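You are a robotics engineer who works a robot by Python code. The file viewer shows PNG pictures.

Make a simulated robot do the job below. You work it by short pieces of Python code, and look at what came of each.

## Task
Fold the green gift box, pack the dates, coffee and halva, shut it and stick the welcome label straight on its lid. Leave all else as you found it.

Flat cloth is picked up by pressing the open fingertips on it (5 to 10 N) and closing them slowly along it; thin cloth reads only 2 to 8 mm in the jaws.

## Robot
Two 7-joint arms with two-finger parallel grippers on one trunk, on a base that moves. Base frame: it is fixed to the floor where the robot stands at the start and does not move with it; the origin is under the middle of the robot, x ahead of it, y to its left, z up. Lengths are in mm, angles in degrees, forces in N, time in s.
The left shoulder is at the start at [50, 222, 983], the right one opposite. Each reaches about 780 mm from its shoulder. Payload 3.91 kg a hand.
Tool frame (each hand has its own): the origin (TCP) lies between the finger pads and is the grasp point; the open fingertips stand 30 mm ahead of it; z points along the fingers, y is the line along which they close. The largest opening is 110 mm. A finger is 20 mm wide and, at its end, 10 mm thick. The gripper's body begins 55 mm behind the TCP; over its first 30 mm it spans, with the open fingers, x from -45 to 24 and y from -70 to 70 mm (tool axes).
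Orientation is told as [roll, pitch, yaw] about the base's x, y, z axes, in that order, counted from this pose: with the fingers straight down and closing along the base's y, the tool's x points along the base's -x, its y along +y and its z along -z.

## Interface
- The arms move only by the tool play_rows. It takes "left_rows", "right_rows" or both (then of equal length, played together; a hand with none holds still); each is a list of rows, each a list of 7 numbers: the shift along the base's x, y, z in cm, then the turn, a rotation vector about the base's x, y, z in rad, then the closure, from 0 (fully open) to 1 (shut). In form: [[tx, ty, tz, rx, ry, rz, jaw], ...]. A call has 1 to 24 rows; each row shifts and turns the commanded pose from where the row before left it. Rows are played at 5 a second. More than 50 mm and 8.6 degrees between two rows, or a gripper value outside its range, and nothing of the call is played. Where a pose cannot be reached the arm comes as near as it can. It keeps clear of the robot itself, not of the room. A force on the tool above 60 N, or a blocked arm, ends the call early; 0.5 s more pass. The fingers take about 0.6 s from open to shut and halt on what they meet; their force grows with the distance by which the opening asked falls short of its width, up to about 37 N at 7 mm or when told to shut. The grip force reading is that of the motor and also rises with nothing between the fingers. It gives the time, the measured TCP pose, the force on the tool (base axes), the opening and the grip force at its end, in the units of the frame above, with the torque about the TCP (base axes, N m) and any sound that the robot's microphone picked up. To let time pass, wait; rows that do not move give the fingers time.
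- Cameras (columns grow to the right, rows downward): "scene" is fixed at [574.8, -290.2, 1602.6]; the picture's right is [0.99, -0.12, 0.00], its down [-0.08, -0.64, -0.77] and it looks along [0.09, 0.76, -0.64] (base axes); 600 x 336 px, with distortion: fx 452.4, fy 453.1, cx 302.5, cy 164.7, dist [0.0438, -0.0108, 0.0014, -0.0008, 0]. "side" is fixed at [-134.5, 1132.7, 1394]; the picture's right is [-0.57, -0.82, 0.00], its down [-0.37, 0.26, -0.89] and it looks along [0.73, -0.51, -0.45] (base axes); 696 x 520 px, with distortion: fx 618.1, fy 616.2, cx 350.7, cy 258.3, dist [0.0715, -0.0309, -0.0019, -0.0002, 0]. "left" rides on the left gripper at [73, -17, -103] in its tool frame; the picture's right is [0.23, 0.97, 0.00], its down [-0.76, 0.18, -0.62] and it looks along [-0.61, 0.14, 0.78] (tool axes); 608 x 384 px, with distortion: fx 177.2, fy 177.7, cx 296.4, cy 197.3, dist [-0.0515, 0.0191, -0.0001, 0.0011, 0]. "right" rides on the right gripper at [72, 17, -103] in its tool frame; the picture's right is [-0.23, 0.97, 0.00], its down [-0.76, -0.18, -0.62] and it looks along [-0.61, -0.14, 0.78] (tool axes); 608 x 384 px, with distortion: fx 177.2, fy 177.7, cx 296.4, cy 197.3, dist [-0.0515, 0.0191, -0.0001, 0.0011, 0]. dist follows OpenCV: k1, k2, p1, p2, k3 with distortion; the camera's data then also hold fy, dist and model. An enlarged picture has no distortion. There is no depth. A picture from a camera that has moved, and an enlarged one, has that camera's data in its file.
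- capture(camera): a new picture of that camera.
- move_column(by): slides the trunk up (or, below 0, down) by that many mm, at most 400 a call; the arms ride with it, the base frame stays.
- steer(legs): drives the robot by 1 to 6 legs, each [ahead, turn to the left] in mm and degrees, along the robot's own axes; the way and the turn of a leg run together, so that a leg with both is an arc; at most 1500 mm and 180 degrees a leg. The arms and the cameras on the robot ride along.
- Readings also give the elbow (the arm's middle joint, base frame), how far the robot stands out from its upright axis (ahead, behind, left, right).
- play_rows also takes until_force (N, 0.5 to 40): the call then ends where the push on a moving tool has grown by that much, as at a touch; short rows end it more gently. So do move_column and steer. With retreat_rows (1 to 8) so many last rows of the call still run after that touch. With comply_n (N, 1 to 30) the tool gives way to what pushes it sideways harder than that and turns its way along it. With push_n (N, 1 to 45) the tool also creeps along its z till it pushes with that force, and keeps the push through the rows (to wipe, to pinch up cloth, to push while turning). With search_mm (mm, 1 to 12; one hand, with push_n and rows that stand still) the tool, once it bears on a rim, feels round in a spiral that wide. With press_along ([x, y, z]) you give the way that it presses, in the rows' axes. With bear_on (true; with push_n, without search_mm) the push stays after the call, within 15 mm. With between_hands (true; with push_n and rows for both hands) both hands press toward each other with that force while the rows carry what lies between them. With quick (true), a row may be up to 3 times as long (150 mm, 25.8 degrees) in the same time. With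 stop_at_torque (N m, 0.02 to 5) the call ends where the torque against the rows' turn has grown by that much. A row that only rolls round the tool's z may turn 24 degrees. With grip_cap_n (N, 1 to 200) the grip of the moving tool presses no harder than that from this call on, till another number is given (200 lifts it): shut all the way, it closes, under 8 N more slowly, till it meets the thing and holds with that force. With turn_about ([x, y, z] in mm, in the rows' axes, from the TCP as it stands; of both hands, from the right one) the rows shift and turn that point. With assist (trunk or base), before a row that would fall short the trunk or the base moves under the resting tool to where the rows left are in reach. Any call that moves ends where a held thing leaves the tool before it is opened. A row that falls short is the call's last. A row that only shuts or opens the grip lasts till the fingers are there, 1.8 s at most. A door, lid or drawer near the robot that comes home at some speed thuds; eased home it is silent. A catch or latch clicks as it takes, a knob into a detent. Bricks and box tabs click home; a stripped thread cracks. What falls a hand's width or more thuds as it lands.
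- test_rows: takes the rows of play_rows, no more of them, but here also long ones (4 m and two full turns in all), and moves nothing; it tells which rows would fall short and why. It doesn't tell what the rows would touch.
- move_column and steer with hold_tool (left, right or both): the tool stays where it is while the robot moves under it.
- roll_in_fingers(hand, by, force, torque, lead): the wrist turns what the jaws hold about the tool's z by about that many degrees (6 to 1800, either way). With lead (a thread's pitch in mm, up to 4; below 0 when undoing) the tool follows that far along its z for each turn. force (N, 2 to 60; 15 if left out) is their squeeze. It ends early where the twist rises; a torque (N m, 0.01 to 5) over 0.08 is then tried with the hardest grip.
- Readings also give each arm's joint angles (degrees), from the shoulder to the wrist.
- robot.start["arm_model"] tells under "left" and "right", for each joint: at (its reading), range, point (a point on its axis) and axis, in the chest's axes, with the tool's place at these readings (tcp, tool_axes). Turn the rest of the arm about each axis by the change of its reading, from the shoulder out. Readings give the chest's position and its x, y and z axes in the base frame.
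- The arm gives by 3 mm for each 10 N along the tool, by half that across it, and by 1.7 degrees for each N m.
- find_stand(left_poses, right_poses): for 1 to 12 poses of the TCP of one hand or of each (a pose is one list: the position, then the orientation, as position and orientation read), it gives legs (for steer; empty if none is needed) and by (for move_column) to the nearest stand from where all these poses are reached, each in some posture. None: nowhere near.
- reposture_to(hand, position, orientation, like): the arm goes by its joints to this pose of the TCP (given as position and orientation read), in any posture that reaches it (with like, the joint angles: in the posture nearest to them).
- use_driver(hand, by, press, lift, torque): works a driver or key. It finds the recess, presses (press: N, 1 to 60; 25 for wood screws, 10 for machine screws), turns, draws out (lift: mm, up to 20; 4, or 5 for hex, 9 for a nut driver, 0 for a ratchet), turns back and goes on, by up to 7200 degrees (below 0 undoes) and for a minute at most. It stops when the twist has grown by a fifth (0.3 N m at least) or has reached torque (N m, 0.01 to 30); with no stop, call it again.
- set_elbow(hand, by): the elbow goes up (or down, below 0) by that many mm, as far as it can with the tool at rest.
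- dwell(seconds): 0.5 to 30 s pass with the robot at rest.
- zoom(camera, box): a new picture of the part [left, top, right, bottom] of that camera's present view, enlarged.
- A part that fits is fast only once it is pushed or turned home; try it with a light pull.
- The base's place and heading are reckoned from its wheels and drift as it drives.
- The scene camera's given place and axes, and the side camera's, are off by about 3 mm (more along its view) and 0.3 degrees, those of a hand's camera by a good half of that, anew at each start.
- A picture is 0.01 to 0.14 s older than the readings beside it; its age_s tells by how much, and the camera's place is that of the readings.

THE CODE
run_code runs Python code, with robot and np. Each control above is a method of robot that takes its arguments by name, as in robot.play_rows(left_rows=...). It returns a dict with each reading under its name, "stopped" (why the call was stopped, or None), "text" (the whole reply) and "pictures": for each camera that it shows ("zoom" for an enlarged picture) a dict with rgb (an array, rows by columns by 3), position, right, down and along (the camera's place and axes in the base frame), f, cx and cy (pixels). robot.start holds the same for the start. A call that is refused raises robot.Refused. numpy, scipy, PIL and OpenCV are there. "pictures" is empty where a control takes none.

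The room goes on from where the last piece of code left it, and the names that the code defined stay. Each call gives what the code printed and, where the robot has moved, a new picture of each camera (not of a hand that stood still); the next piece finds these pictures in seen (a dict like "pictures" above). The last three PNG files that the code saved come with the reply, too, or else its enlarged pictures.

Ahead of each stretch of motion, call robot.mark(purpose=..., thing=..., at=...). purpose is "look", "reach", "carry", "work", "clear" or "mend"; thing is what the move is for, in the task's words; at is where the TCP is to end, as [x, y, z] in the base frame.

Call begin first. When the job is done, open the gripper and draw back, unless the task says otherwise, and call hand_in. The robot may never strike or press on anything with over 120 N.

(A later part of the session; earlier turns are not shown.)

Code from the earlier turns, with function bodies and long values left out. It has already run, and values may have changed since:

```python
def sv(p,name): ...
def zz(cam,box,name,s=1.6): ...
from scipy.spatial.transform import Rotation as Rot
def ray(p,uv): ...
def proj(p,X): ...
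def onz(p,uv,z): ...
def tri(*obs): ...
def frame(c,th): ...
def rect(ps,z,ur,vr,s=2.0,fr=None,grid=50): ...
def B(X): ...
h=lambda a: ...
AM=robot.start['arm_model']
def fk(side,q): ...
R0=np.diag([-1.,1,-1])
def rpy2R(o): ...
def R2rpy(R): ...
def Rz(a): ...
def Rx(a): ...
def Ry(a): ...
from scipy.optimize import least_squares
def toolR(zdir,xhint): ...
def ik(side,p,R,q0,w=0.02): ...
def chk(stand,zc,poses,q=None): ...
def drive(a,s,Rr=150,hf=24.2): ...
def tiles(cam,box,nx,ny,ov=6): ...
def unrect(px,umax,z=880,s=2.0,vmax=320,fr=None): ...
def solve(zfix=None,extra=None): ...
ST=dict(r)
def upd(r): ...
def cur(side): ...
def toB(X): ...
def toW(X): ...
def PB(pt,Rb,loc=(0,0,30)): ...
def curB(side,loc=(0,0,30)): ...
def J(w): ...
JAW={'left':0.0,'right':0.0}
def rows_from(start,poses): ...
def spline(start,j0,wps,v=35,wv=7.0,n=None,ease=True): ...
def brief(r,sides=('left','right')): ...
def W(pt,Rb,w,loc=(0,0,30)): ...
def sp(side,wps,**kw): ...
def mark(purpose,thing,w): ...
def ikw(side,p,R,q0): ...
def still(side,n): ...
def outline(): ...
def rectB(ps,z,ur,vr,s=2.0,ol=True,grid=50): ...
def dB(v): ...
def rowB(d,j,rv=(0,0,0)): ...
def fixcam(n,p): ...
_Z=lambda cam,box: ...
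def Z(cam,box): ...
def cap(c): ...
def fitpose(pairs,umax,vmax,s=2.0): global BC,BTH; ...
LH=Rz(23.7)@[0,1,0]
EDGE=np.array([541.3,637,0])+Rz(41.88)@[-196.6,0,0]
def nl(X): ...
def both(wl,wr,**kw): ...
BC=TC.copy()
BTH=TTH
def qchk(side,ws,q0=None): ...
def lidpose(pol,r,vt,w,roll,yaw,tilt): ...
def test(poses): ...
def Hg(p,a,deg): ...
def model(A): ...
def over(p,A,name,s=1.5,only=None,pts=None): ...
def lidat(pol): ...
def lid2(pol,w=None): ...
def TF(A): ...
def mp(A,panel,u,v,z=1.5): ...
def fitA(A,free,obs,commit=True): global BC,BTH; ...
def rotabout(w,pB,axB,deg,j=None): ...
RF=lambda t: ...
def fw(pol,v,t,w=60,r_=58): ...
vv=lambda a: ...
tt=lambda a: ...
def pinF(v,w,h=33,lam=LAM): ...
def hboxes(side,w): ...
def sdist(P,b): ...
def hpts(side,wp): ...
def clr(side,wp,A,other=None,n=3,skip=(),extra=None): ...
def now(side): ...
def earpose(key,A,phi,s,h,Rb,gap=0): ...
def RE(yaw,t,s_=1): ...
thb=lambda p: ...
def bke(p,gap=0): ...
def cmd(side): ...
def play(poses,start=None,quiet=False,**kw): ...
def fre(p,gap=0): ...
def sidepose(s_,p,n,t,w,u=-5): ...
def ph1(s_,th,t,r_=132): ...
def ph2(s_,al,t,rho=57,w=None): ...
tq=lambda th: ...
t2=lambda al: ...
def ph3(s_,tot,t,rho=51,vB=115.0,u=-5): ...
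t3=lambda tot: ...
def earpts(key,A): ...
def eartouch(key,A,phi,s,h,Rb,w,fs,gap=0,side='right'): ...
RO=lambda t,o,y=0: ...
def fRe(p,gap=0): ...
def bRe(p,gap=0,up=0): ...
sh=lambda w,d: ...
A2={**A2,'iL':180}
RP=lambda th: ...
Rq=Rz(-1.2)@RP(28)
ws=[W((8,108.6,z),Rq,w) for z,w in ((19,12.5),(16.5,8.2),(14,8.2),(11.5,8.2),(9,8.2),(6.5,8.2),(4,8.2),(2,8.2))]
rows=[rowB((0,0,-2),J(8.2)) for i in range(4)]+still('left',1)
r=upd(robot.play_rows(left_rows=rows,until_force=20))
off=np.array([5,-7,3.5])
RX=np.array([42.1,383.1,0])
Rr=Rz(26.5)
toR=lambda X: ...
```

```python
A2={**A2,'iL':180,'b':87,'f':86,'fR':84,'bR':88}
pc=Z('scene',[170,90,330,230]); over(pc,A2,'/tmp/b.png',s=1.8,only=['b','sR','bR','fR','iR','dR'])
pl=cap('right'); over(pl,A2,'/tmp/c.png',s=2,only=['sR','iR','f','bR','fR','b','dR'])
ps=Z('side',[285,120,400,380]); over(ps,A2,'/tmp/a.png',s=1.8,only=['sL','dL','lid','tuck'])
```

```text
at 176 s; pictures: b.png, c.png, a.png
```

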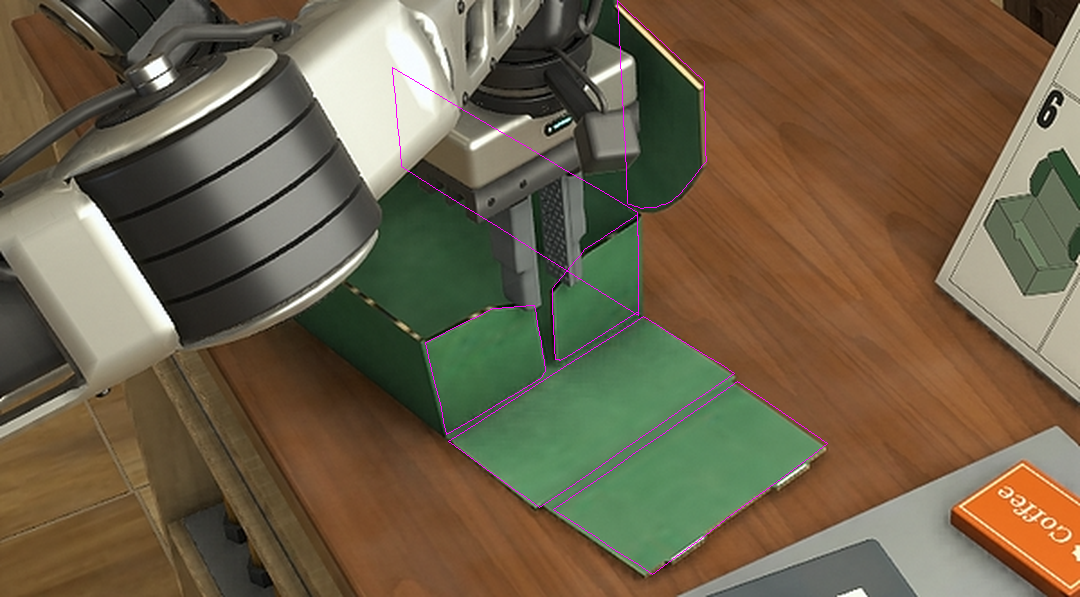

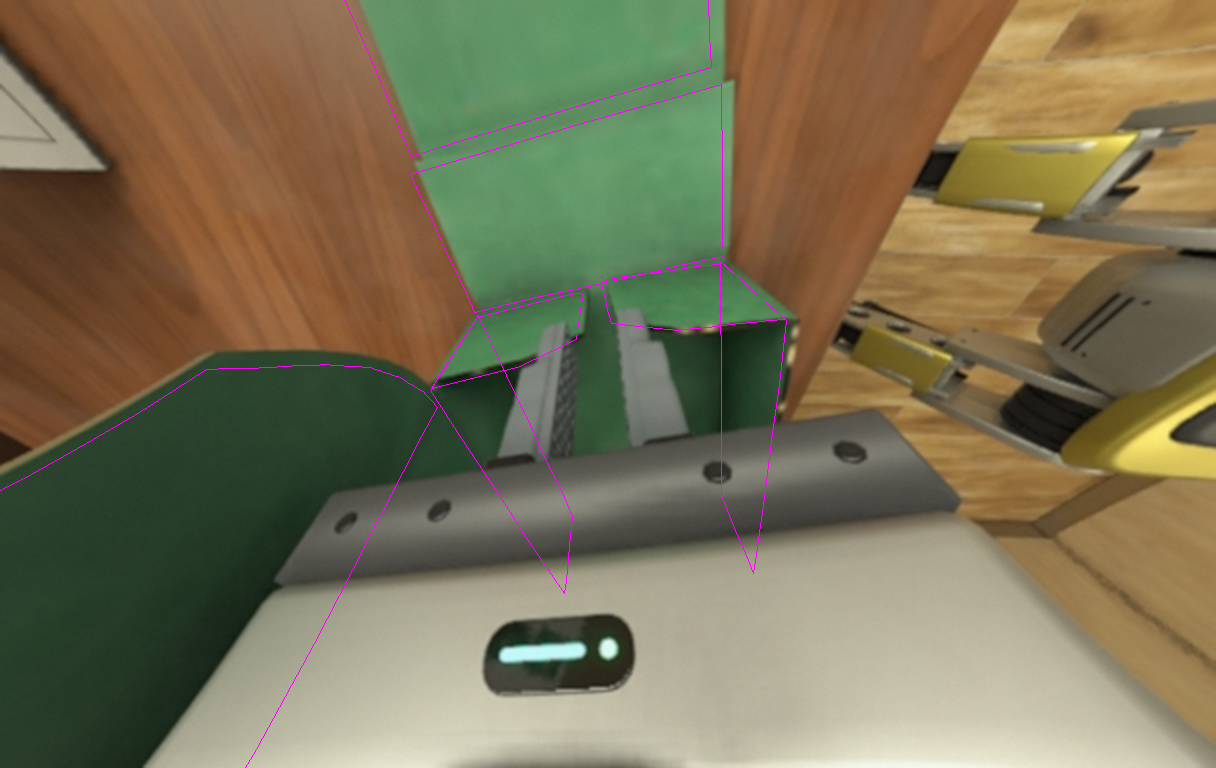

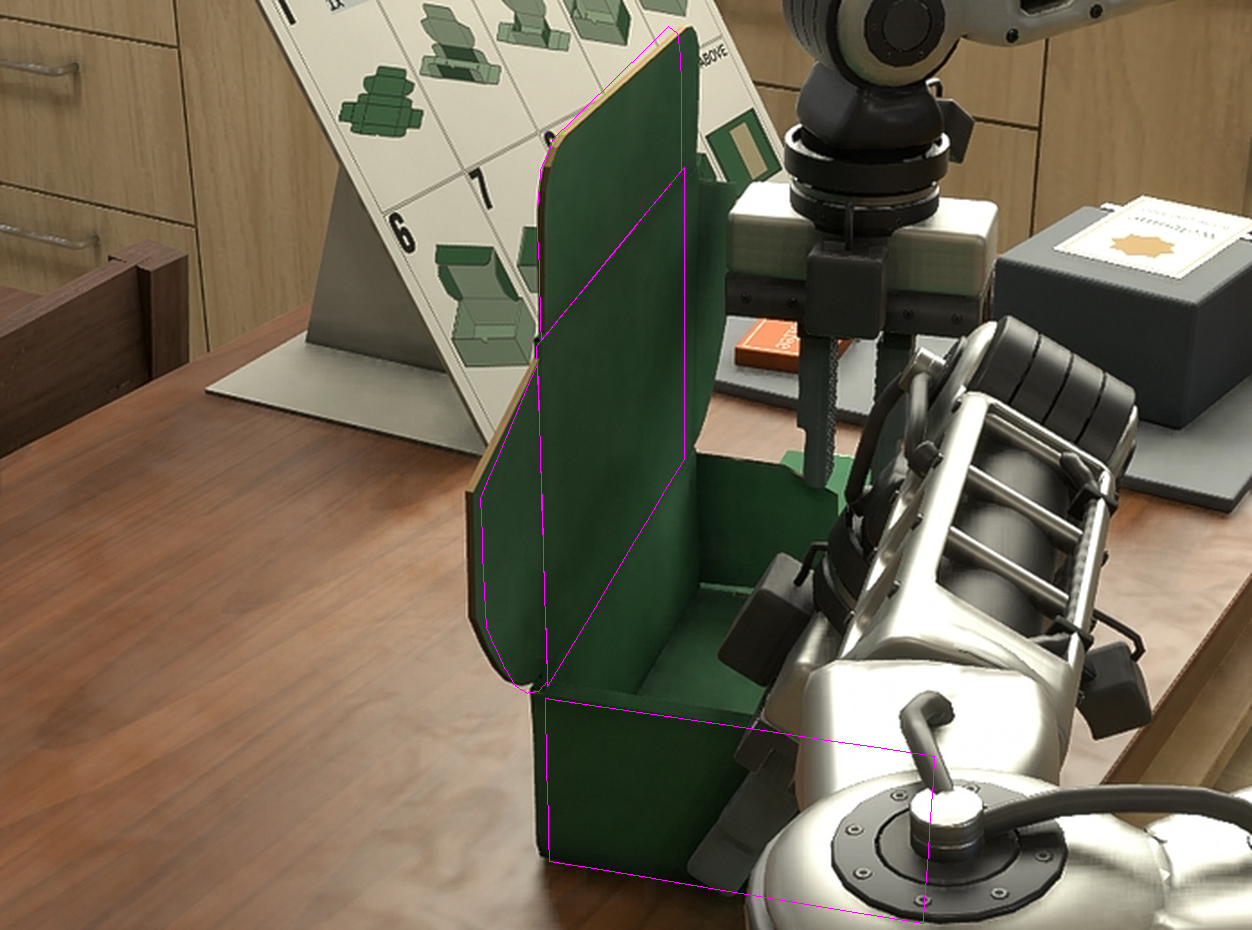

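```python
obs=[(pc,1.8,(826,447),'iR',(65.7,-264.3,3)),(pc,1.8,(646,576),'iR',(-65.7,-264.3,1.5)),(pc,1.8,(734,379),'sR',(73.2,-187,3)),(pc,1.8,(537,508),'sR',(-73.2,-187,1.5)),(pl,2,(419,172),'sR',(73.2,-187,3)),(pl,2,(735,81),'sR',(-73.2,-187,3)),
(ps,1.8,(541,855),'sL',(73.2,112.8,0)),(ps,1.8,(536,697),'sL',(73.2,187,0)),(ps,1.8,(467,492),'dL',(255.2,165.6,0)),(ps,1.8,(469,618),'dL',(206,165.6,0)),(pc,1.8,(700,90),'dR',(255.2,-165.6,3))]
A2=fitA(A2,['du','dv','dth','lid'],obs)
for k in('du','dv','dth'): A2.pop(k,None)
print(curB('left'))
PIT=28
def Wp(pt,t,s_,w,pit=PIT): return W(pt,Rx(-s_*t)@Ry(-pit)@R0,w,loc=(7*np.sin(np.radians(pit))/np.sin(np.radians(28)),0,30))
def pitched(w,s_,t,u,pit=PIT):
    c=toB(w[0]+w[1]@[0,0,30]); return Wp((u,c[1],c[2]),t,s_,110*(1-w[2]),pit)
import contextlib
@contextlib.contextmanager
def boxat(bc,bth):
    global BC,BTH
    s=(BC,BTH); BC,BTH=np.array(bc,float),bth
    try: yield
    finally: BC,BTH=s
BC0,BTH0=BC.copy(),BTH
tL,RL=curB('left')
fromR=lambda x,y,z=880.5: RX+Rr@np.array([x,y,0.])+[0,0,z]
BCf=fromR(487,12); BTf=26.5
DISP=np.array([(588,279),(700,316),(733,216),(622,180)])+off[:2]
def boxpts(C,z0,z1,n=12):
    a,b=np.meshgrid(np.linspace(0,1,n),np.linspace(0,1,n)); a=a.ravel()[:,None]; b=b.ravel()[:,None]
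    top=(1-a)*((1-b)*C[0]+b*C[1])+a*((1-b)*C[3]+b*C[2]); return np.vstack([np.c_[top,np.full(len(top),z)] for z in np.linspace(z0,z1,8)])
EX={'disp':boxpts(DISP,885,966)}
def Lhold(bc,bth,lift,roll):
    with boxat(bc,bth):
        w=W(tL,RL,3); w=rotabout(w,(0,114.3,0),(-1,0,0),roll); return (w[0]+[0,0,lift],w[1],w[2])
def Tbox(lift,roll):
    T=Hg((0,114.3,0),(-1,0,0),roll); T=T.copy(); T[2,3]+=lift; return T
print((Tbox(30,6)@[0,-264,0,1]))
BCm=fromR(487,45)
with boxat(BCm,BTf):
    T=Tbox(30,6); e=(T@[0,-254,0,1])[:3]
    wi=Wp((8,e[1]+2,e[2]-14),52,-1,0); wo=Wp((8,-288,e[2]-10),50,-1,0)
    for w in(wo,wi): print(clr('right',w,{**A2,'T':T},n=4,extra=EX))
with boxat(BCf,BTf):
    for th,t in((35,48),(50,45),(70,42),(90,36)):
        w=pitched(ph1(-1,th,t),-1,t,8); print(th,toB(w[0]).round(),clr('right',w,{**A2,'sR':th},n=4,extra=EX))
qchk('right',[wo,wi,w]); qchk('left',[Lhold(BCm,BTf,30,6),Lhold(BCf,BTf,0,0)])
```

```text
{'du': 1.3, 'dv': -1.0, 'dth': -1.4, 'lid': 3.2} res [1.  1.7 1.6 2.  3.1 1.9 1.1 0.6 0.2 1.4 1.1]
BC [487.8 619.5 880.5] 37.91931916805884 n,l [130.8  66.8]
(array([  3.7, 109.7,   8.8]), array([[-0.9, -0. ,  0.5],
       [-0. ,  1. ,  0. ],
       [-0.5, -0. , -0.9]]))
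[   0.  -261.9   69.5    1. ]
[(-19.5, 'disp', 'body'), (18.3, 'iR', 'tip+'), (49.9, 'table', ''), (93.9, 'sR', 'tip+')]
[(-5.0, 'iR', 'tip+'), (-3.6, 'disp', 'body'), (45.4, 'table', ''), (56.1, 'sR', 'tip+')]
35 [   0. -250.   88.] [(-2.5, 'iR', 'tip+'), (8.1, 'disp', 'body'), (54.3, 'sR', 'tip+'), (59.8, 'table', '')]
50 [   0. -227.  116.] [(-0.1, 'iR', 'tip+'), (48.0, 'disp', 'body'), (55.2, 'sR', 'tip+'), (69.5, 'dR', 'tip+')]
70 [   0. -187.  142.] [(0.1, 'iR', 'tip+'), (50.8, 'dR', 'tip+'), (53.0, 'sR', 'tip-'), (75.1, 'bR', 'tip+')]
90 [   0. -140.  155.] [(0.6, 'iR', 'tip+'), (49.2, 'sR', 'tip-'), (50.8, 'dR', 'tip+'), (53.4, 'lid', 'tip+')]
[ 107.   76. -119.  104.  135.  -34.   13.] 0.0 elbowB [-461. -435.  247.]
[ 102.   73. -115.  107.  132.  -28.   19.] 0.0 elbowB [-445. -433.  243.]
[ 120.   54. -115.  114.   98.  -39.   68.] 0.0 elbowB [-372. -397.  318.]
[ 84.  49. -82. 116.  65. -79.  70.] 0.0 elbowB [-156.  460.  211.]
[ 84.  39. -88. 113.  59. -83.  76.] 0.0 elbowB [-132.  415.  204.]
at 176 s; pictures: none, as the robot has not moved
```

```python
def H4(p,R): T=np.eye(4); T[:3,:3]=R; T[:3,3]=p; return T
L0=H4(*cur('left')); B0=H4(BC0,Rz(BTH0))
def Tfrom(wl): return np.linalg.inv(H4(BC,Rz(BTH)))@H4(wl[0],wl[1])@np.linalg.inv(L0)@B0
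BCm=fromR(487,50); LIFT,ROLL=45,8
with boxat(BCm,BTf):
    T=Tbox(LIFT,ROLL); e=(T@[0,-264.3,0,1])[:3]; print(e)
    wo=Wp((8,e[1]-20,e[2]-8),48,-1,0); wi=Wp((8,e[1]+8,e[2]-19),52,-1,0)
    wo1=Wp((0,e[1]-14,e[2]+45),38,-1,0)
lm=Lhold(BCm,BTf,LIFT,ROLL); l0=W(tL,RL,3)
r1=W((-4,-114,96),RF(2),19)
r2=W((-35,-185,150),Rz(-40)@Rx(12)@Ry(-10)@Rz(90)@R0,10)
pr=spline(cur('right'),JAW['right'],[r1,r2,wo1,wo,wi],v=36,wv=7.5)
n=len(pr); print(n)
pl_=[l0]*3+spline(l0[:2],l0[2],[(l0[0]+[0,0,8],l0[1],l0[2]),lm],n=n-7)+[lm]*4
for a,b in zip(pl_,pr): print(toR(b[0]).round(),clr('right',b,{**A2,'T':Tfrom(a)},other=a,n=3,extra=EX))
qchk('right',pr[::3])
```

```text
[   0.  -260.6   97.7]
23
[ 523.  -99. 1000.] [(14.3, 'dR', 'body'), (14.5, 'lid', 'body'), (15.4, 'tuck', 'body')]
[ 521. -103. 1013.] [(18.3, 'lid', 'body'), (18.5, 'dR', 'body'), (19.3, 'tuck', 'body')]
[ 518. -111. 1024.] [(22.4, 'dR', 'body'), (23.7, 'lid', 'body'), (26.4, 'tuck', 'body')]
[ 515. -122. 1035.] [(32.1, 'dR', 'body'), (37.8, 'lid', 'body'), (41.2, 'tuck', 'body')]
[ 511. -135. 1044.] [(46.2, 'dR', 'body'), (54.1, 'fR', 'tip+'), (58.2, 'lid', 'body')]
[ 507. -150. 1051.] [(59.7, 'dR', 'body'), (62.0, 'fR', 'tip+'), (76.2, 'f', 'tip+')]
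[ 503. -164. 1057.] [(69.2, 'fR', 'tip+'), (70.5, 'dR', 'body'), (83.3, 'f', 'tip+')]
[ 500. -176. 1059.] [(75.4, 'fR', 'tip+'), (83.0, 'dR', 'body'), (90.2, 'f', 'tip+')]
[ 497. -184. 1059.] [(79.4, 'fR', 'tip+'), (87.9, 'dR', 'tip-'), (95.3, 'f', 'tip+')]
[ 495. -192. 1059.] [(84.5, 'fR', 'tip+'), (93.4, 'dR', 'tip-'), (98.1, 'bR', 'tip+')]
[ 492. -200. 1059.] [(91.0, 'fR', 'tip+'), (96.3, 'iR', 'tip-'), (100.1, 'dR', 'tip-')]
[ 489. -206. 1058.] [(87.0, 'iR', 'tip-'), (96.1, 'sR', 'tip+'), (98.4, 'fR', 'tip+')]
[ 487. -213. 1058.] [(77.9, 'iR', 'tip-'), (92.7, 'sR', 'tip+'), (106.5, 'fR', 'tip+')]
[ 485. -218. 1057.] [(69.0, 'iR', 'tip-'), (90.7, 'sR', 'tip+'), (115.2, 'dR', 'tip+')]
[ 483. -224. 1055.] [(60.4, 'iR', 'tip-'), (90.0, 'sR', 'tip+'), (110.1, 'disp', 'body')]
[ 481. -229. 1054.] [(52.8, 'iR', 'tip-'), (90.7, 'sR', 'tip+'), (100.8, 'disp', 'body')]
[ 480. -233. 1052.] [(46.7, 'iR', 'tip-'), (92.2, 'disp', 'body'), (92.5, 'sR', 'tip+')]
[ 479. -237. 1050.] [(42.3, 'iR', 'tip-'), (84.5, 'disp', 'body'), (95.2, 'sR', 'tip+')]
[ 479. -241. 1048.] [(39.9, 'iR', 'tip-'), (78.3, 'disp', 'body'), (98.5, 'sR', 'tip+')]
[ 480. -245. 1039.] [(34.6, 'iR', 'tip-'), (65.0, 'disp', 'body'), (97.3, 'sR', 'tip+')]
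[ 485. -251. 1007.] [(14.8, 'iR', 'tip+'), (30.2, 'disp', 'body'), (89.5, 'sR', 'tip+')]
[ 487. -251.  986.] [(11.1, 'iR', 'tip+'), (12.0, 'disp', 'body'), (77.8, 'table', '')]
[ 487. -226.  978.] [(0.8, 'iR', 'tip+'), (16.9, 'disp', 'body'), (60.2, 'sR', 'tip+')]
[ 114.   19. -114.   74.  115.  -81.  -54.] 0.0 elbowB [-248. -271.  337.]
[ 118.   27. -112.   81.  114.  -80.  -38.] 0.0 elbowB [-276. -302.  353.]
[ 122.   37. -111.   91.  110.  -78.  -20.] 0.0 elbowB [-316. -344.  356.]
[ 122.   47. -110.   97.  109.  -74.   -3.] 0.0 elbowB [-349. -376.  341.]
[ 120.   56. -108.  100.  112.  -69.   11.] 0.0 elbowB [-383. -403.  316.]
[ 118.   65. -106.  105.  113.  -61.   26.] 0.0 elbowB [-417. -421.  292.]
[ 115.   72. -106.  109.  112.  -52.   40.] 0.0 elbowB [-447. -431.  271.]
[ 101.   76. -105.  107.  125.  -38.   26.] 0.0 elbowB [-459. -436.  241.]
at 176 s; pictures: none, as the robot has not moved
```

```python
BCm=fromR(487,60); LIFT,ROLL=52,8
with boxat(BCm,BTf):
    T=Tbox(LIFT,ROLL); e=(T@[0,-264.3,0,1])[:3]
    wo=Wp((8,e[1]-20,e[2]-8),48,-1,0); wi=Wp((8,e[1]+6,e[2]-20),52,-1,0)
    wo1=Wp((0,e[1]-14,e[2]+42),38,-1,0)
lm=Lhold(BCm,BTf,LIFT,ROLL)
with boxat([486.2,619.5,880.5],39.319): stL=W((8,108.6,-6),Rq,8.2)[:2]
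pr=spline(cmd('right'),JAW['right'],[r1,r2,wo1,wo,wi],v=36,wv=7.6); n=len(pr)
pl_=[l0]*3+spline(l0[:2],l0[2],[(l0[0]+[0,0,8],l0[1],l0[2]),lm],n=n-9)+[lm]*6
print(n,min(clr('right',b,{**A2,'T':Tfrom(a)},other=a,n=1,extra=EX)[0] for a,b in zip(pl_[:-1],pr[:-1])))
if test({'left':pl_,'right':pr}):
    mark('carry','green gift box',lm); r=play({'left':pl_,'right':pr},start={'left':stL})
    A3={**A2,'T':Tfrom(now('left'))}
    pc=Z('scene',[130,50,360,260]); over(pc,A3,'/tmp/b.png',s=1.8,only=['b','sR','bR','fR','iR','dR','f','lid'])
    pl=cap('right'); over(pl,A3,'/tmp/c.png',s=2,only=['sR','iR','f','bR','fR','b','dR'])
```

```text
23 (11.5, 'iR', 'tip+')
TEST: every row is in reach
left tipB [ 16.7 157.4  59.5] zdir [ 42. -20. -88.] F(B) [ 0.1  1.2 -0.7] T(B)*100 [10.4  2.   0. ] w 8.7 q [ 85.  52. -80. 117.  68. -79.  67.]
right tipB [ -47.1 -205.2   85. ] zdir [ 60.  59. -54.] F(B) [-0.  -0.4  0. ] T(B)*100 [-0.5  4.2  0. ] w 0.0 q [ 110.   72. -119.  110.  130.  -28.   24.]
t: 181.2 | left joints allow a turn about the tool's z of: [240.0, -110.0] | right joints allow a turn about the tool's z of: [170.0, -200.0]
at 181 s; pictures: scene, right, left, side, b.png, c.png
```

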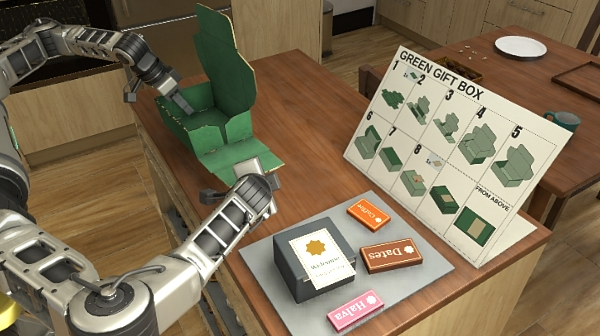

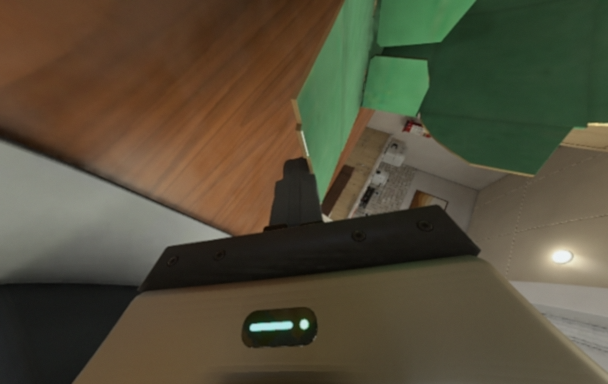

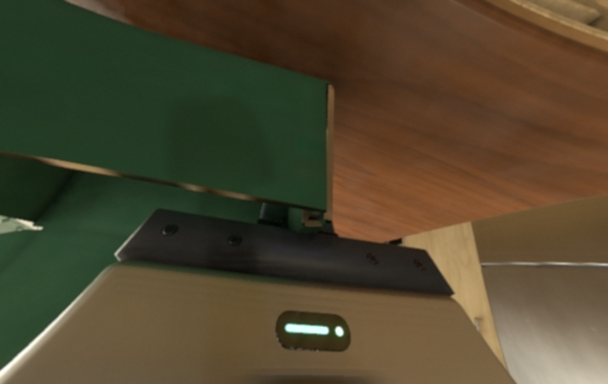

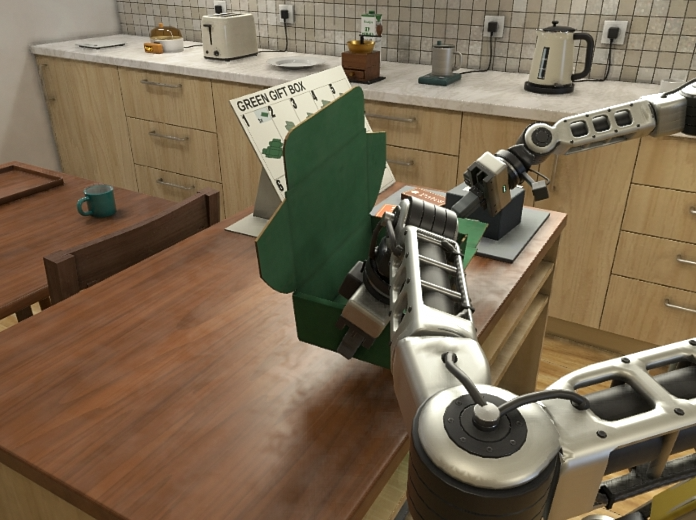

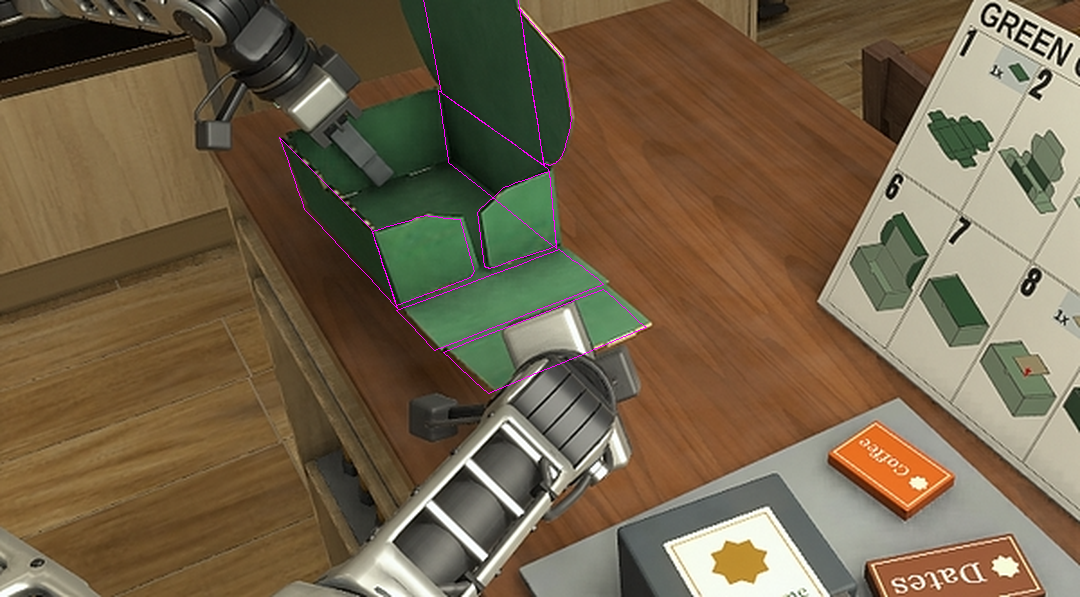

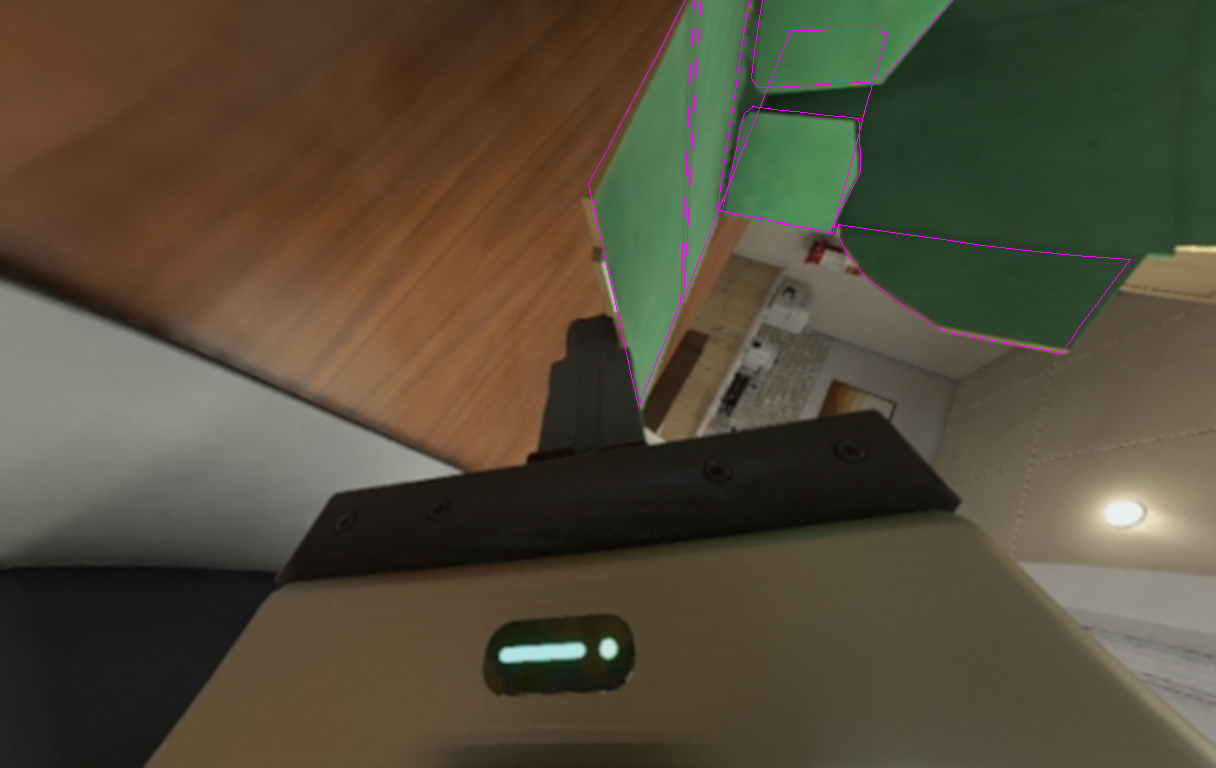

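```python
BCf=fromR(487,30)
def boxT(k):
    bc=BCm+(BCf-BCm)*k; return bc,LIFT*(1-k),ROLL*(1-k)
def Rraise(k,th,t,r_,gap):
    bc,lift,roll=boxT(k)
    with boxat(bc,BTf):
        w=pitched(ph1(-1,th,t+roll,r_),-1,t+roll,8); a=np.radians(th); w=sh(w,(0,-gap*np.sin(a),-gap*np.cos(a)))
        w=rotabout(w,(0,114.3,0),(-1,0,0),roll); return (w[0]+[0,0,lift],w[1],w[2])
st_=[(0.12,6,51,139,9),(0.35,16,50,135,6),(0.62,27,49,132,3),(0.86,37,48,132,1),(1,47,46,132,0),(1,58,44,132,0),(1,69,42,132,0),(1,80,39,132,0),(1,90,36,132,0)]
pr=[Rraise(*s) for s in st_]; pl_=[Lhold(boxT(s[0])[0],BTf,boxT(s[0])[1]+0.3,boxT(s[0])[2]) for s in st_]
for s,a,b in zip(st_,pl_,pr): print(s[1],toR(b[0]).round(),clr('right',b,{**A2,'T':Tfrom(a),'sR':s[1]},other=a,n=3,extra=EX))
with boxat(BCf,BTf):
    p2=[pitched(ph2(-1,al,t),-1,t,8) for al,t in((75,35),(60,33),(45,31),(30,30))]+[pitched(ph3(-1,t,t3(t)),-1,t3(t),8) for t in(75,88)]
    for tot,w in zip((15,30,45,60,75,88),p2): print(tot,toB(w[0]).round(),round(110*(1-w[2])),clr('right',w,{**A2,'sR':90,'iR':tot},other=pl_[-1],n=3))
qchk('right',(pr+p2)[::2])
P={'left':pl_,'right':pr+p2}
print(np.linalg.norm(np.array(rows_from(cur('right'),pr+p2))[:,:3],axis=1).round(1))
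```

```text
6 [ 487. -220.  987.] [(1.7, 'iR', 'tip+'), (30.0, 'disp', 'body'), (60.8, 'sR', 'tip+')]
16 [ 487. -219.  989.] [(-0.0, 'iR', 'tip+'), (33.6, 'disp', 'body'), (56.8, 'sR', 'tip+')]
27 [ 487. -216.  987.] [(-0.7, 'iR', 'tip+'), (35.7, 'disp', 'body'), (54.1, 'sR', 'tip+')]
37 [ 487. -212.  986.] [(-0.1, 'iR', 'tip+'), (37.8, 'disp', 'body'), (54.4, 'sR', 'tip+')]
47 [ 487. -202.  991.] [(0.2, 'iR', 'tip+'), (51.8, 'disp', 'body'), (55.0, 'sR', 'tip+')]
58 [ 487. -182. 1009.] [(-0.1, 'iR', 'tip+'), (54.7, 'sR', 'tip-'), (58.6, 'dR', 'tip+')]
69 [ 487. -160. 1022.] [(-0.0, 'iR', 'tip+'), (50.9, 'dR', 'tip+'), (53.0, 'sR', 'tip-')]
80 [ 487. -134. 1031.] [(0.3, 'iR', 'tip+'), (50.8, 'dR', 'tip+'), (50.8, 'sR', 'tip-')]
90 [ 487. -110. 1035.] [(0.6, 'iR', 'tip+'), (48.9, 'sR', 'tip-'), (50.8, 'dR', 'tip+')]
15 [   0. -129.  149.] 15 [(-0.7, 'iR', 'tip+'), (38.6, 'sR', 'tip-'), (49.7, 'bR', 'tip-')]
30 [   0. -121.  140.] 32 [(-1.7, 'iR', 'tip+'), (26.0, 'sR', 'tip-'), (37.9, 'bR', 'tip-')]
45 [   0. -113.  129.] 47 [(-2.6, 'iR', 'tip+'), (13.1, 'sR', 'tip-'), (25.4, 'bR', 'tip-')]
60 [   0. -108.  114.] 58 [(-3.7, 'iR', 'tip+'), (3.6, 'sR', 'tip-'), (11.6, 'bR', 'tip-')]
75 [   0. -103.  108.] 57 [(-0.5, 'iR', 'tip+'), (0.9, 'sR', 'tip-'), (5.6, 'bR', 'tip-')]
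88 [   0. -101.   98.] 60 [(-0.2, 'iR', 'tip+'), (0.7, 'bR', 'tip-'), (0.7, 'sR', 'tip-')]
[ 108.   72. -115.  110.  126.  -31.   28.] 0.0 elbowB [-443. -434.  257.]
[ 107.   72. -113.  110.  120.  -32.   33.] 0.0 elbowB [-440. -434.  256.]
[ 108.   70. -112.  112.  112.  -33.   42.] 0.0 elbowB [-430. -431.  261.]
[ 112.   62. -110.  114.  102.  -37.   59.] 0.0 elbowB [-399. -420.  284.]
[ 115.   52. -109.  114.   93.  -42.   74.] 0.0 elbowB [-356. -395.  310.]
[ 113.   47. -108.  114.   87.  -43.   80.] 0.0 elbowB [-336. -383.  311.]
[ 110.   44. -109.  114.   80.  -45.   85.] 0.0 elbowB [-317. -372.  304.]
[ 108.   40. -109.  113.   76.  -48.   87.] 0.0 elbowB [-302. -361.  302.]
[0.6 0.2 0.3 0.4 1.2 2.6 2.7 2.7 2.5 1.2 1.2 1.4 1.6 0.8 1. ]
at 181 s; pictures: none, as the robot has not moved
```

```python
mark('work','green gift box',p2[-1]); r=play(P)
T=H4(*cur('left'))@np.linalg.inv(L0)@B0
BC=T[:3,3].copy(); print('box from hand',toR(BC),np.degrees(Rot.from_matrix(T[:3,:3]).as_rotvec())); BC[2]=880.5; BTH=float(np.degrees(np.arctan2(T[1,0],T[0,0])))
A3={**A2,'sR':90,'iR':88,'fR':90,'bR':90}
pc=Z('scene',[130,50,330,240]); over(pc,A3,'/tmp/b.png',s=1.8,only=['b','sR','iR','dR','f','lid','iL'])
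pl=cap('right'); over(pl,A3,'/tmp/c.png',s=2,only=['sR','iR','f','b','dR','iL'])
ps=Z('side',[255,120,420,390]); over(ps,A3,'/tmp/a.png',s=1.5,only=['sL','dL','lid','tuck','iR'])
```

```text
left tipB [ 12.6 127.2   8.7] zdir [ 45.  -9. -89.] F(B) [-0.5  1.9 -1.8] T(B)*100 [12.2 10.8 -4. ] w 8.7 q [ 83.  42. -87. 114.  59. -82.  74.]
right tipB [-15.1 -70.1  74.1] zdir [ 53.  28. -80.] F(B) [ 0.6 -0.5  1.1] T(B)*100 [ 3.8 -1.7  2. ] w 60.4 q [ 122.   35. -124.  112.   83.  -37.   89.]
t: 184.9 | left joints allow a turn about the tool's z of: [260.0, -130.0] | right joints allow a turn about the tool's z of: [80.0, -260.0]
box from hand [487.1  30.2 880.8] [-0.2  0.2 26.1]
at 185 s; pictures: scene, right, left, side, b.png, c.png, a.png
```

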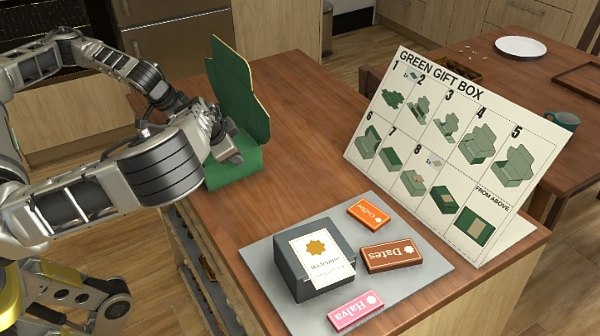

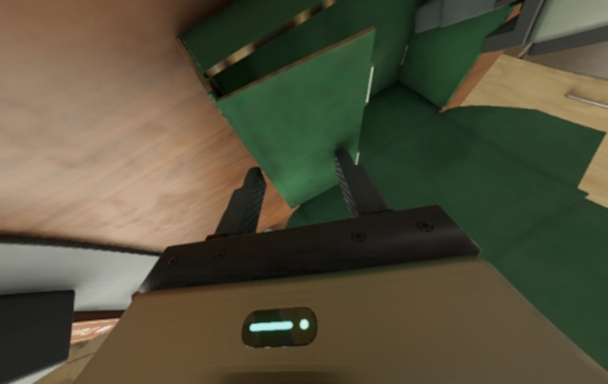

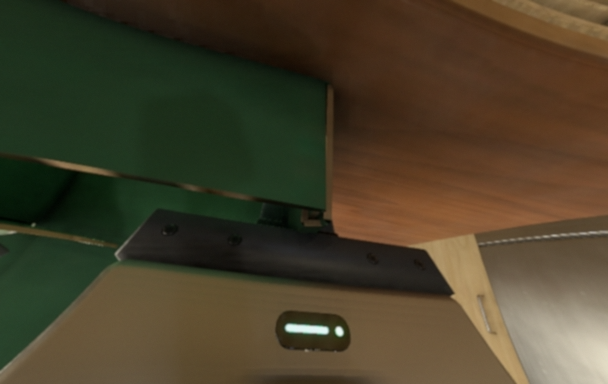

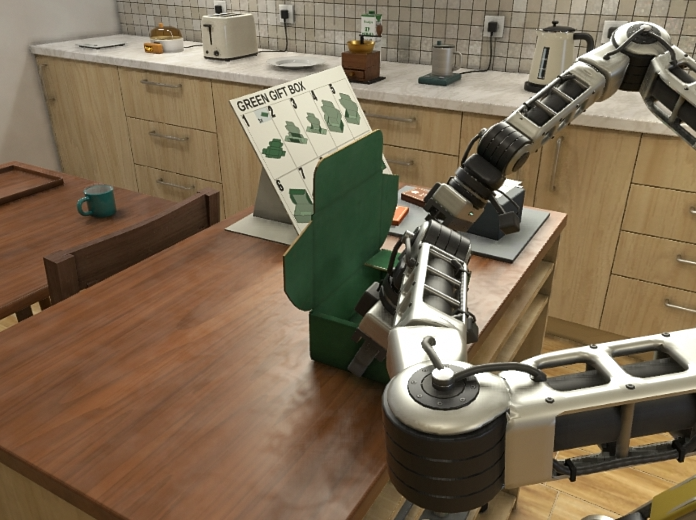

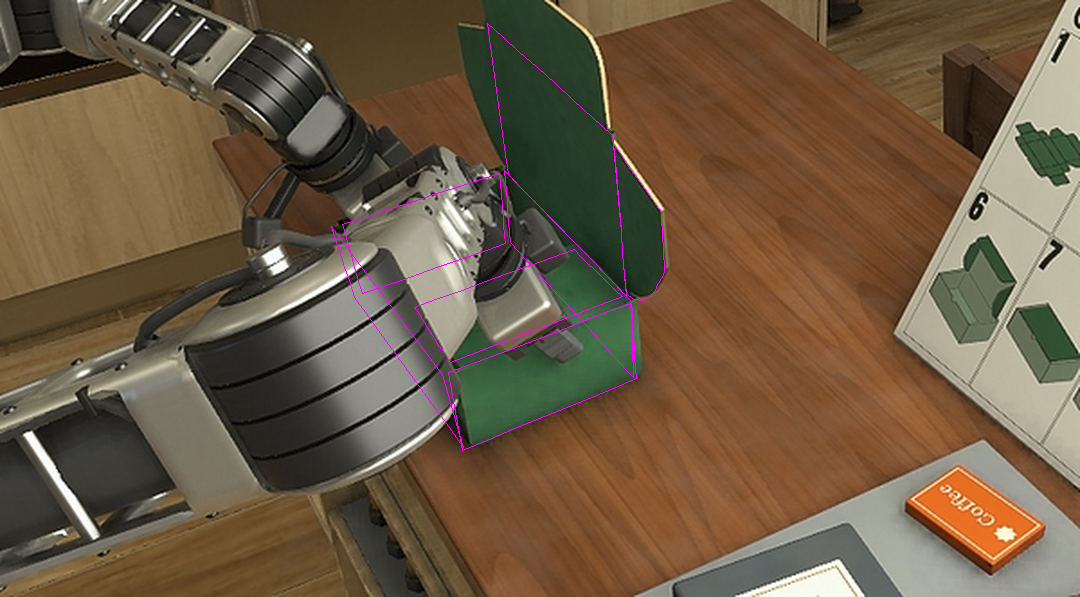

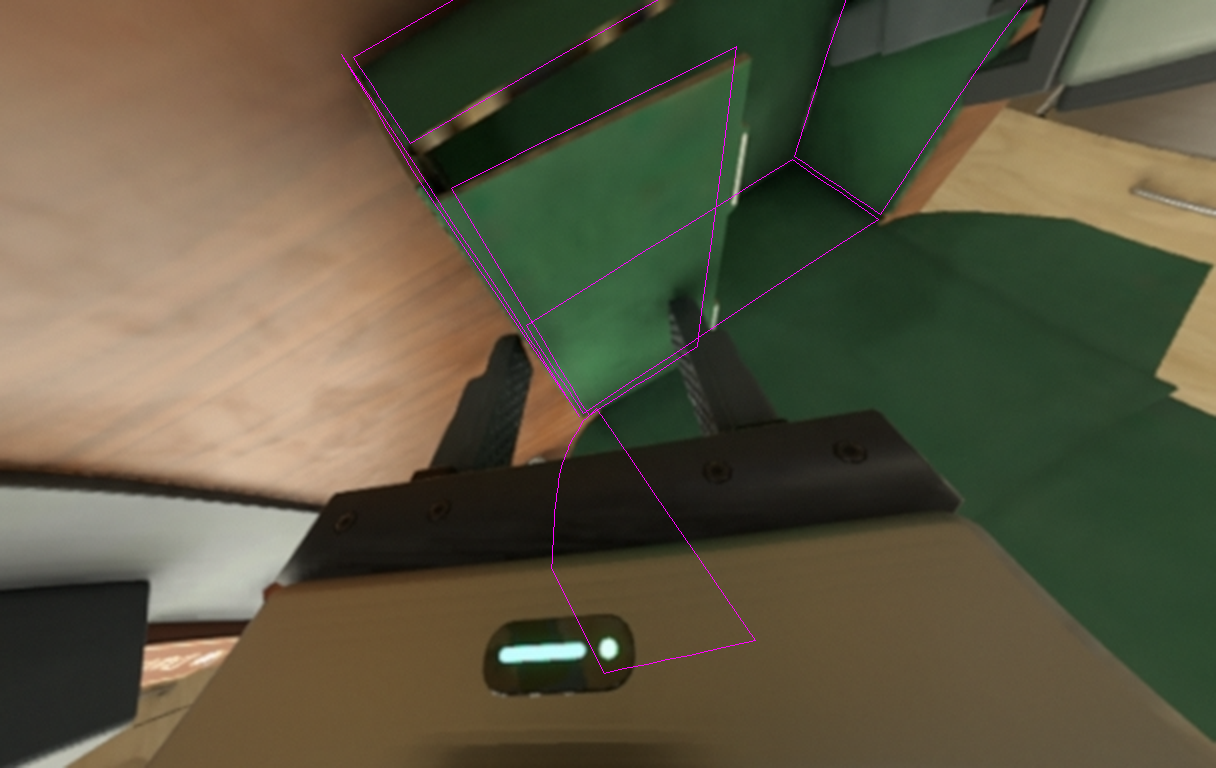

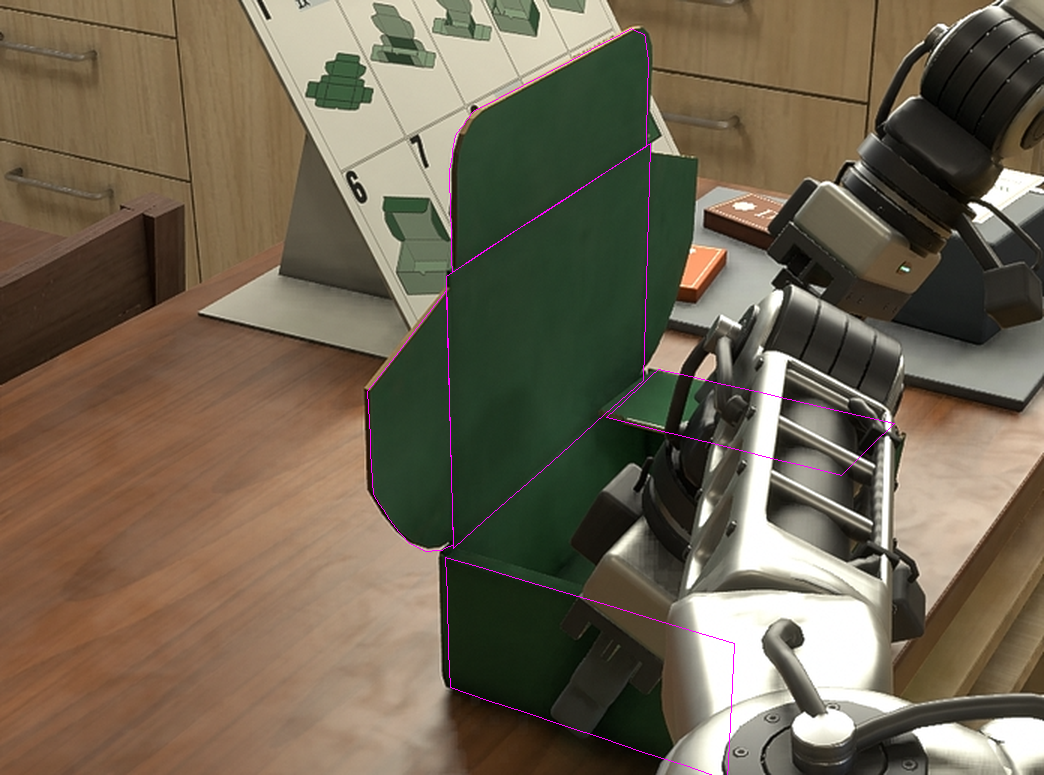

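```python
obs=[(pc,1.8,(469,445),'sR',(-73.2,-112.8,0)),(pc,1.8,(641,374),'sR',(73.2,-112.8,0)),(pc,1.8,(638,301),'sR',(73.2,-187,0)),(pl,2,(749,58),'iR',(-65.7,-264.3,1.5)),(pl,2,(357,75),'f',(-71.7,-112,0)),(pl,2,(411,150),'f',(-144.7,-110.3,0)),
(ps,1.5,(446,687),'sL',(73.2,112.8,0)),(ps,1.5,(441,556),'sL',(73.2,187,0)),(ps,1.5,(364,391),'dL',(255.2,165.6,0)),(ps,1.5,(696,157),'dR',(255.2,-165.6,3)),(pc,1.8,(663,209),'dR',(255.2,-165.6,1.5))]
def f(x):
    A={**A3,'du':x[0],'dv':x[1],'dth':x[2],'T':Tbox(x[3],x[4]),'lid':x[5],'iR':x[6]}; res=[]
    for p,s,px,pn,uv in obs:
        o,d=ray(p,(np.array(px)+0.5)/s-0.5); res+=list(np.cross(toW(mp(A,pn,*uv))-o,d))
    return res
s=least_squares(f,[0,0,0,0,0,3,88.]); print(s.x.round(2),np.linalg.norm(s.fun.reshape(-1,3),axis=1))
zz('scene',[200,150,280,200],'/tmp/a.png')
```

```text
[ 2.5  0.3  0.6  1.7  0.1  4.2 87.1] [2.  1.2 2.5 1.8 0.7 1.9 0.6 0.4 0.6 0.3 0.7]
at 185 s; pictures: a.png
```

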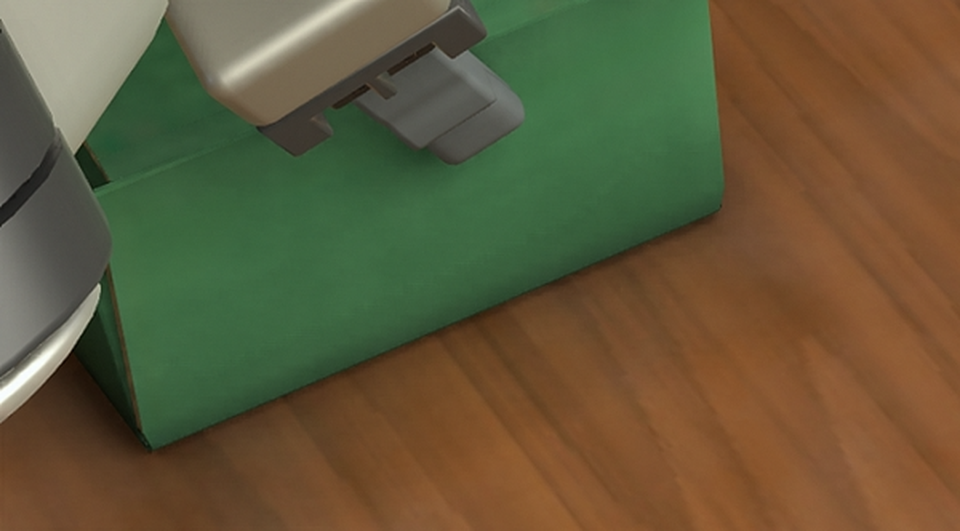

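```python
BC=toW([2.5,0.3,0]); BTH+=0.6; A3['lid']=4
ws=[pitched(ph3(-1,t,t3(t)),-1,t3(t),5) for t in (97,106,115,124,133,142,151,160,168,173)]
wl=(cur('left')[0]+[0,0,-1.2],cur('left')[1],JAW['left'])
for t,w in zip((97,106,115,124,133,142,151,160,168,173),ws): print(t,toB(w[0]+w[1]@[0,0,30]).round(1),round(110*(1-w[2])),clr('right',w,{**A3,'iR':t},other=wl,n=4))
r=play({'left':[wl]},start={'left':cur('left')},quiet=True) if False else None
r=play({'left':[wl],'right':ws},start={'left':cur('left')},until_force=12)
pl=cap('right'); over(pl,{**A3,'iR':173},'/tmp/c.png',s=2,only=['sR','iR','f','b','dR','iL'])
```

```text
97 [ 11.2 -88.6  66.5] 61 [(0.2, 'iR', 'tip+'), (0.3, 'sR', 'tip-'), (3.6, 'bR', 'tip-'), (8.3, 'fR', 'tip-')]
106 [ 11.2 -88.6  59.4] 60 [(-0.0, 'iR', 'tip+'), (0.7, 'sR', 'tip-'), (3.5, 'bR', 'tip-'), (7.9, 'fR', 'tip-')]
115 [ 11.2 -89.3  52.7] 57 [(-0.1, 'iR', 'tip+'), (0.9, 'sR', 'tip-'), (3.4, 'bR', 'tip-'), (7.5, 'fR', 'tip-')]
124 [ 11.2 -90.6  46.6] 53 [(0.0, 'iR', 'tip+'), (0.7, 'sR', 'tip-'), (3.5, 'bR', 'tip-'), (7.1, 'fR', 'tip-')]
133 [ 11.2 -92.6  41.5] 48 [(0.1, 'iR', 'tip+'), (0.4, 'sR', 'tip-'), (3.4, 'bR', 'tip-'), (6.6, 'fR', 'tip-')]
142 [ 11.2 -95.2  37.3] 42 [(0.1, 'iR', 'tip+'), (0.9, 'sR', 'tip-'), (3.4, 'bR', 'tip-'), (6.2, 'fR', 'tip-')]
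151 [ 11.2 -98.3  33.8] 35 [(0.1, 'iR', 'tip+'), (0.6, 'sR', 'tip-'), (3.3, 'bR', 'tip-'), (5.6, 'fR', 'tip-')]
160 [  11.2 -101.6   31.3] 28 [(0.1, 'iR', 'tip+'), (0.6, 'sR', 'tip-'), (3.4, 'bR', 'tip-'), (4.8, 'fR', 'tip-')]
168 [  11.2 -104.8   29.6] 21 [(0.1, 'iR', 'tip+'), (0.7, 'sR', 'tip-'), (3.2, 'bR', 'tip-'), (4.0, 'fR', 'tip-')]
173 [  11.2 -106.9   28.8] 16 [(0.1, 'iR', 'tip+'), (0.7, 'sR', 'tip-'), (3.2, 'bR', 'tip-'), (3.5, 'fR', 'tip-')]
left tipB [  2.5 111.1  10.2] zdir [ 45.  -1. -89.] F(B) [0.7 2.  1.1] T(B)*100 [-5.8  6.3 -4. ] w 8.7 q [ 83.  43. -87. 114.  59. -82.  74.]
right tipB [ 11.6 -92.9  49.8] zdir [ 48.  25. -84.] F(B) [ 0.7 -1.3  1.3] T(B)*100 [-5.4  4.9  2. ] w 42.6 q [ 121.   30. -126.  112.   78.  -42.   93.]
t: 186.9 | left joints allow a turn about the tool's z of: [260.0, -130.0] | right joints allow a turn about the tool's z of: [80.0, -270.0] | stopped in row 6 (right hand): the force on the tool changed by as much as was asked; the commanded pose now lies on the row's line, as far along as the tool got
at 187 s; pictures: scene, right, side, c.png
```

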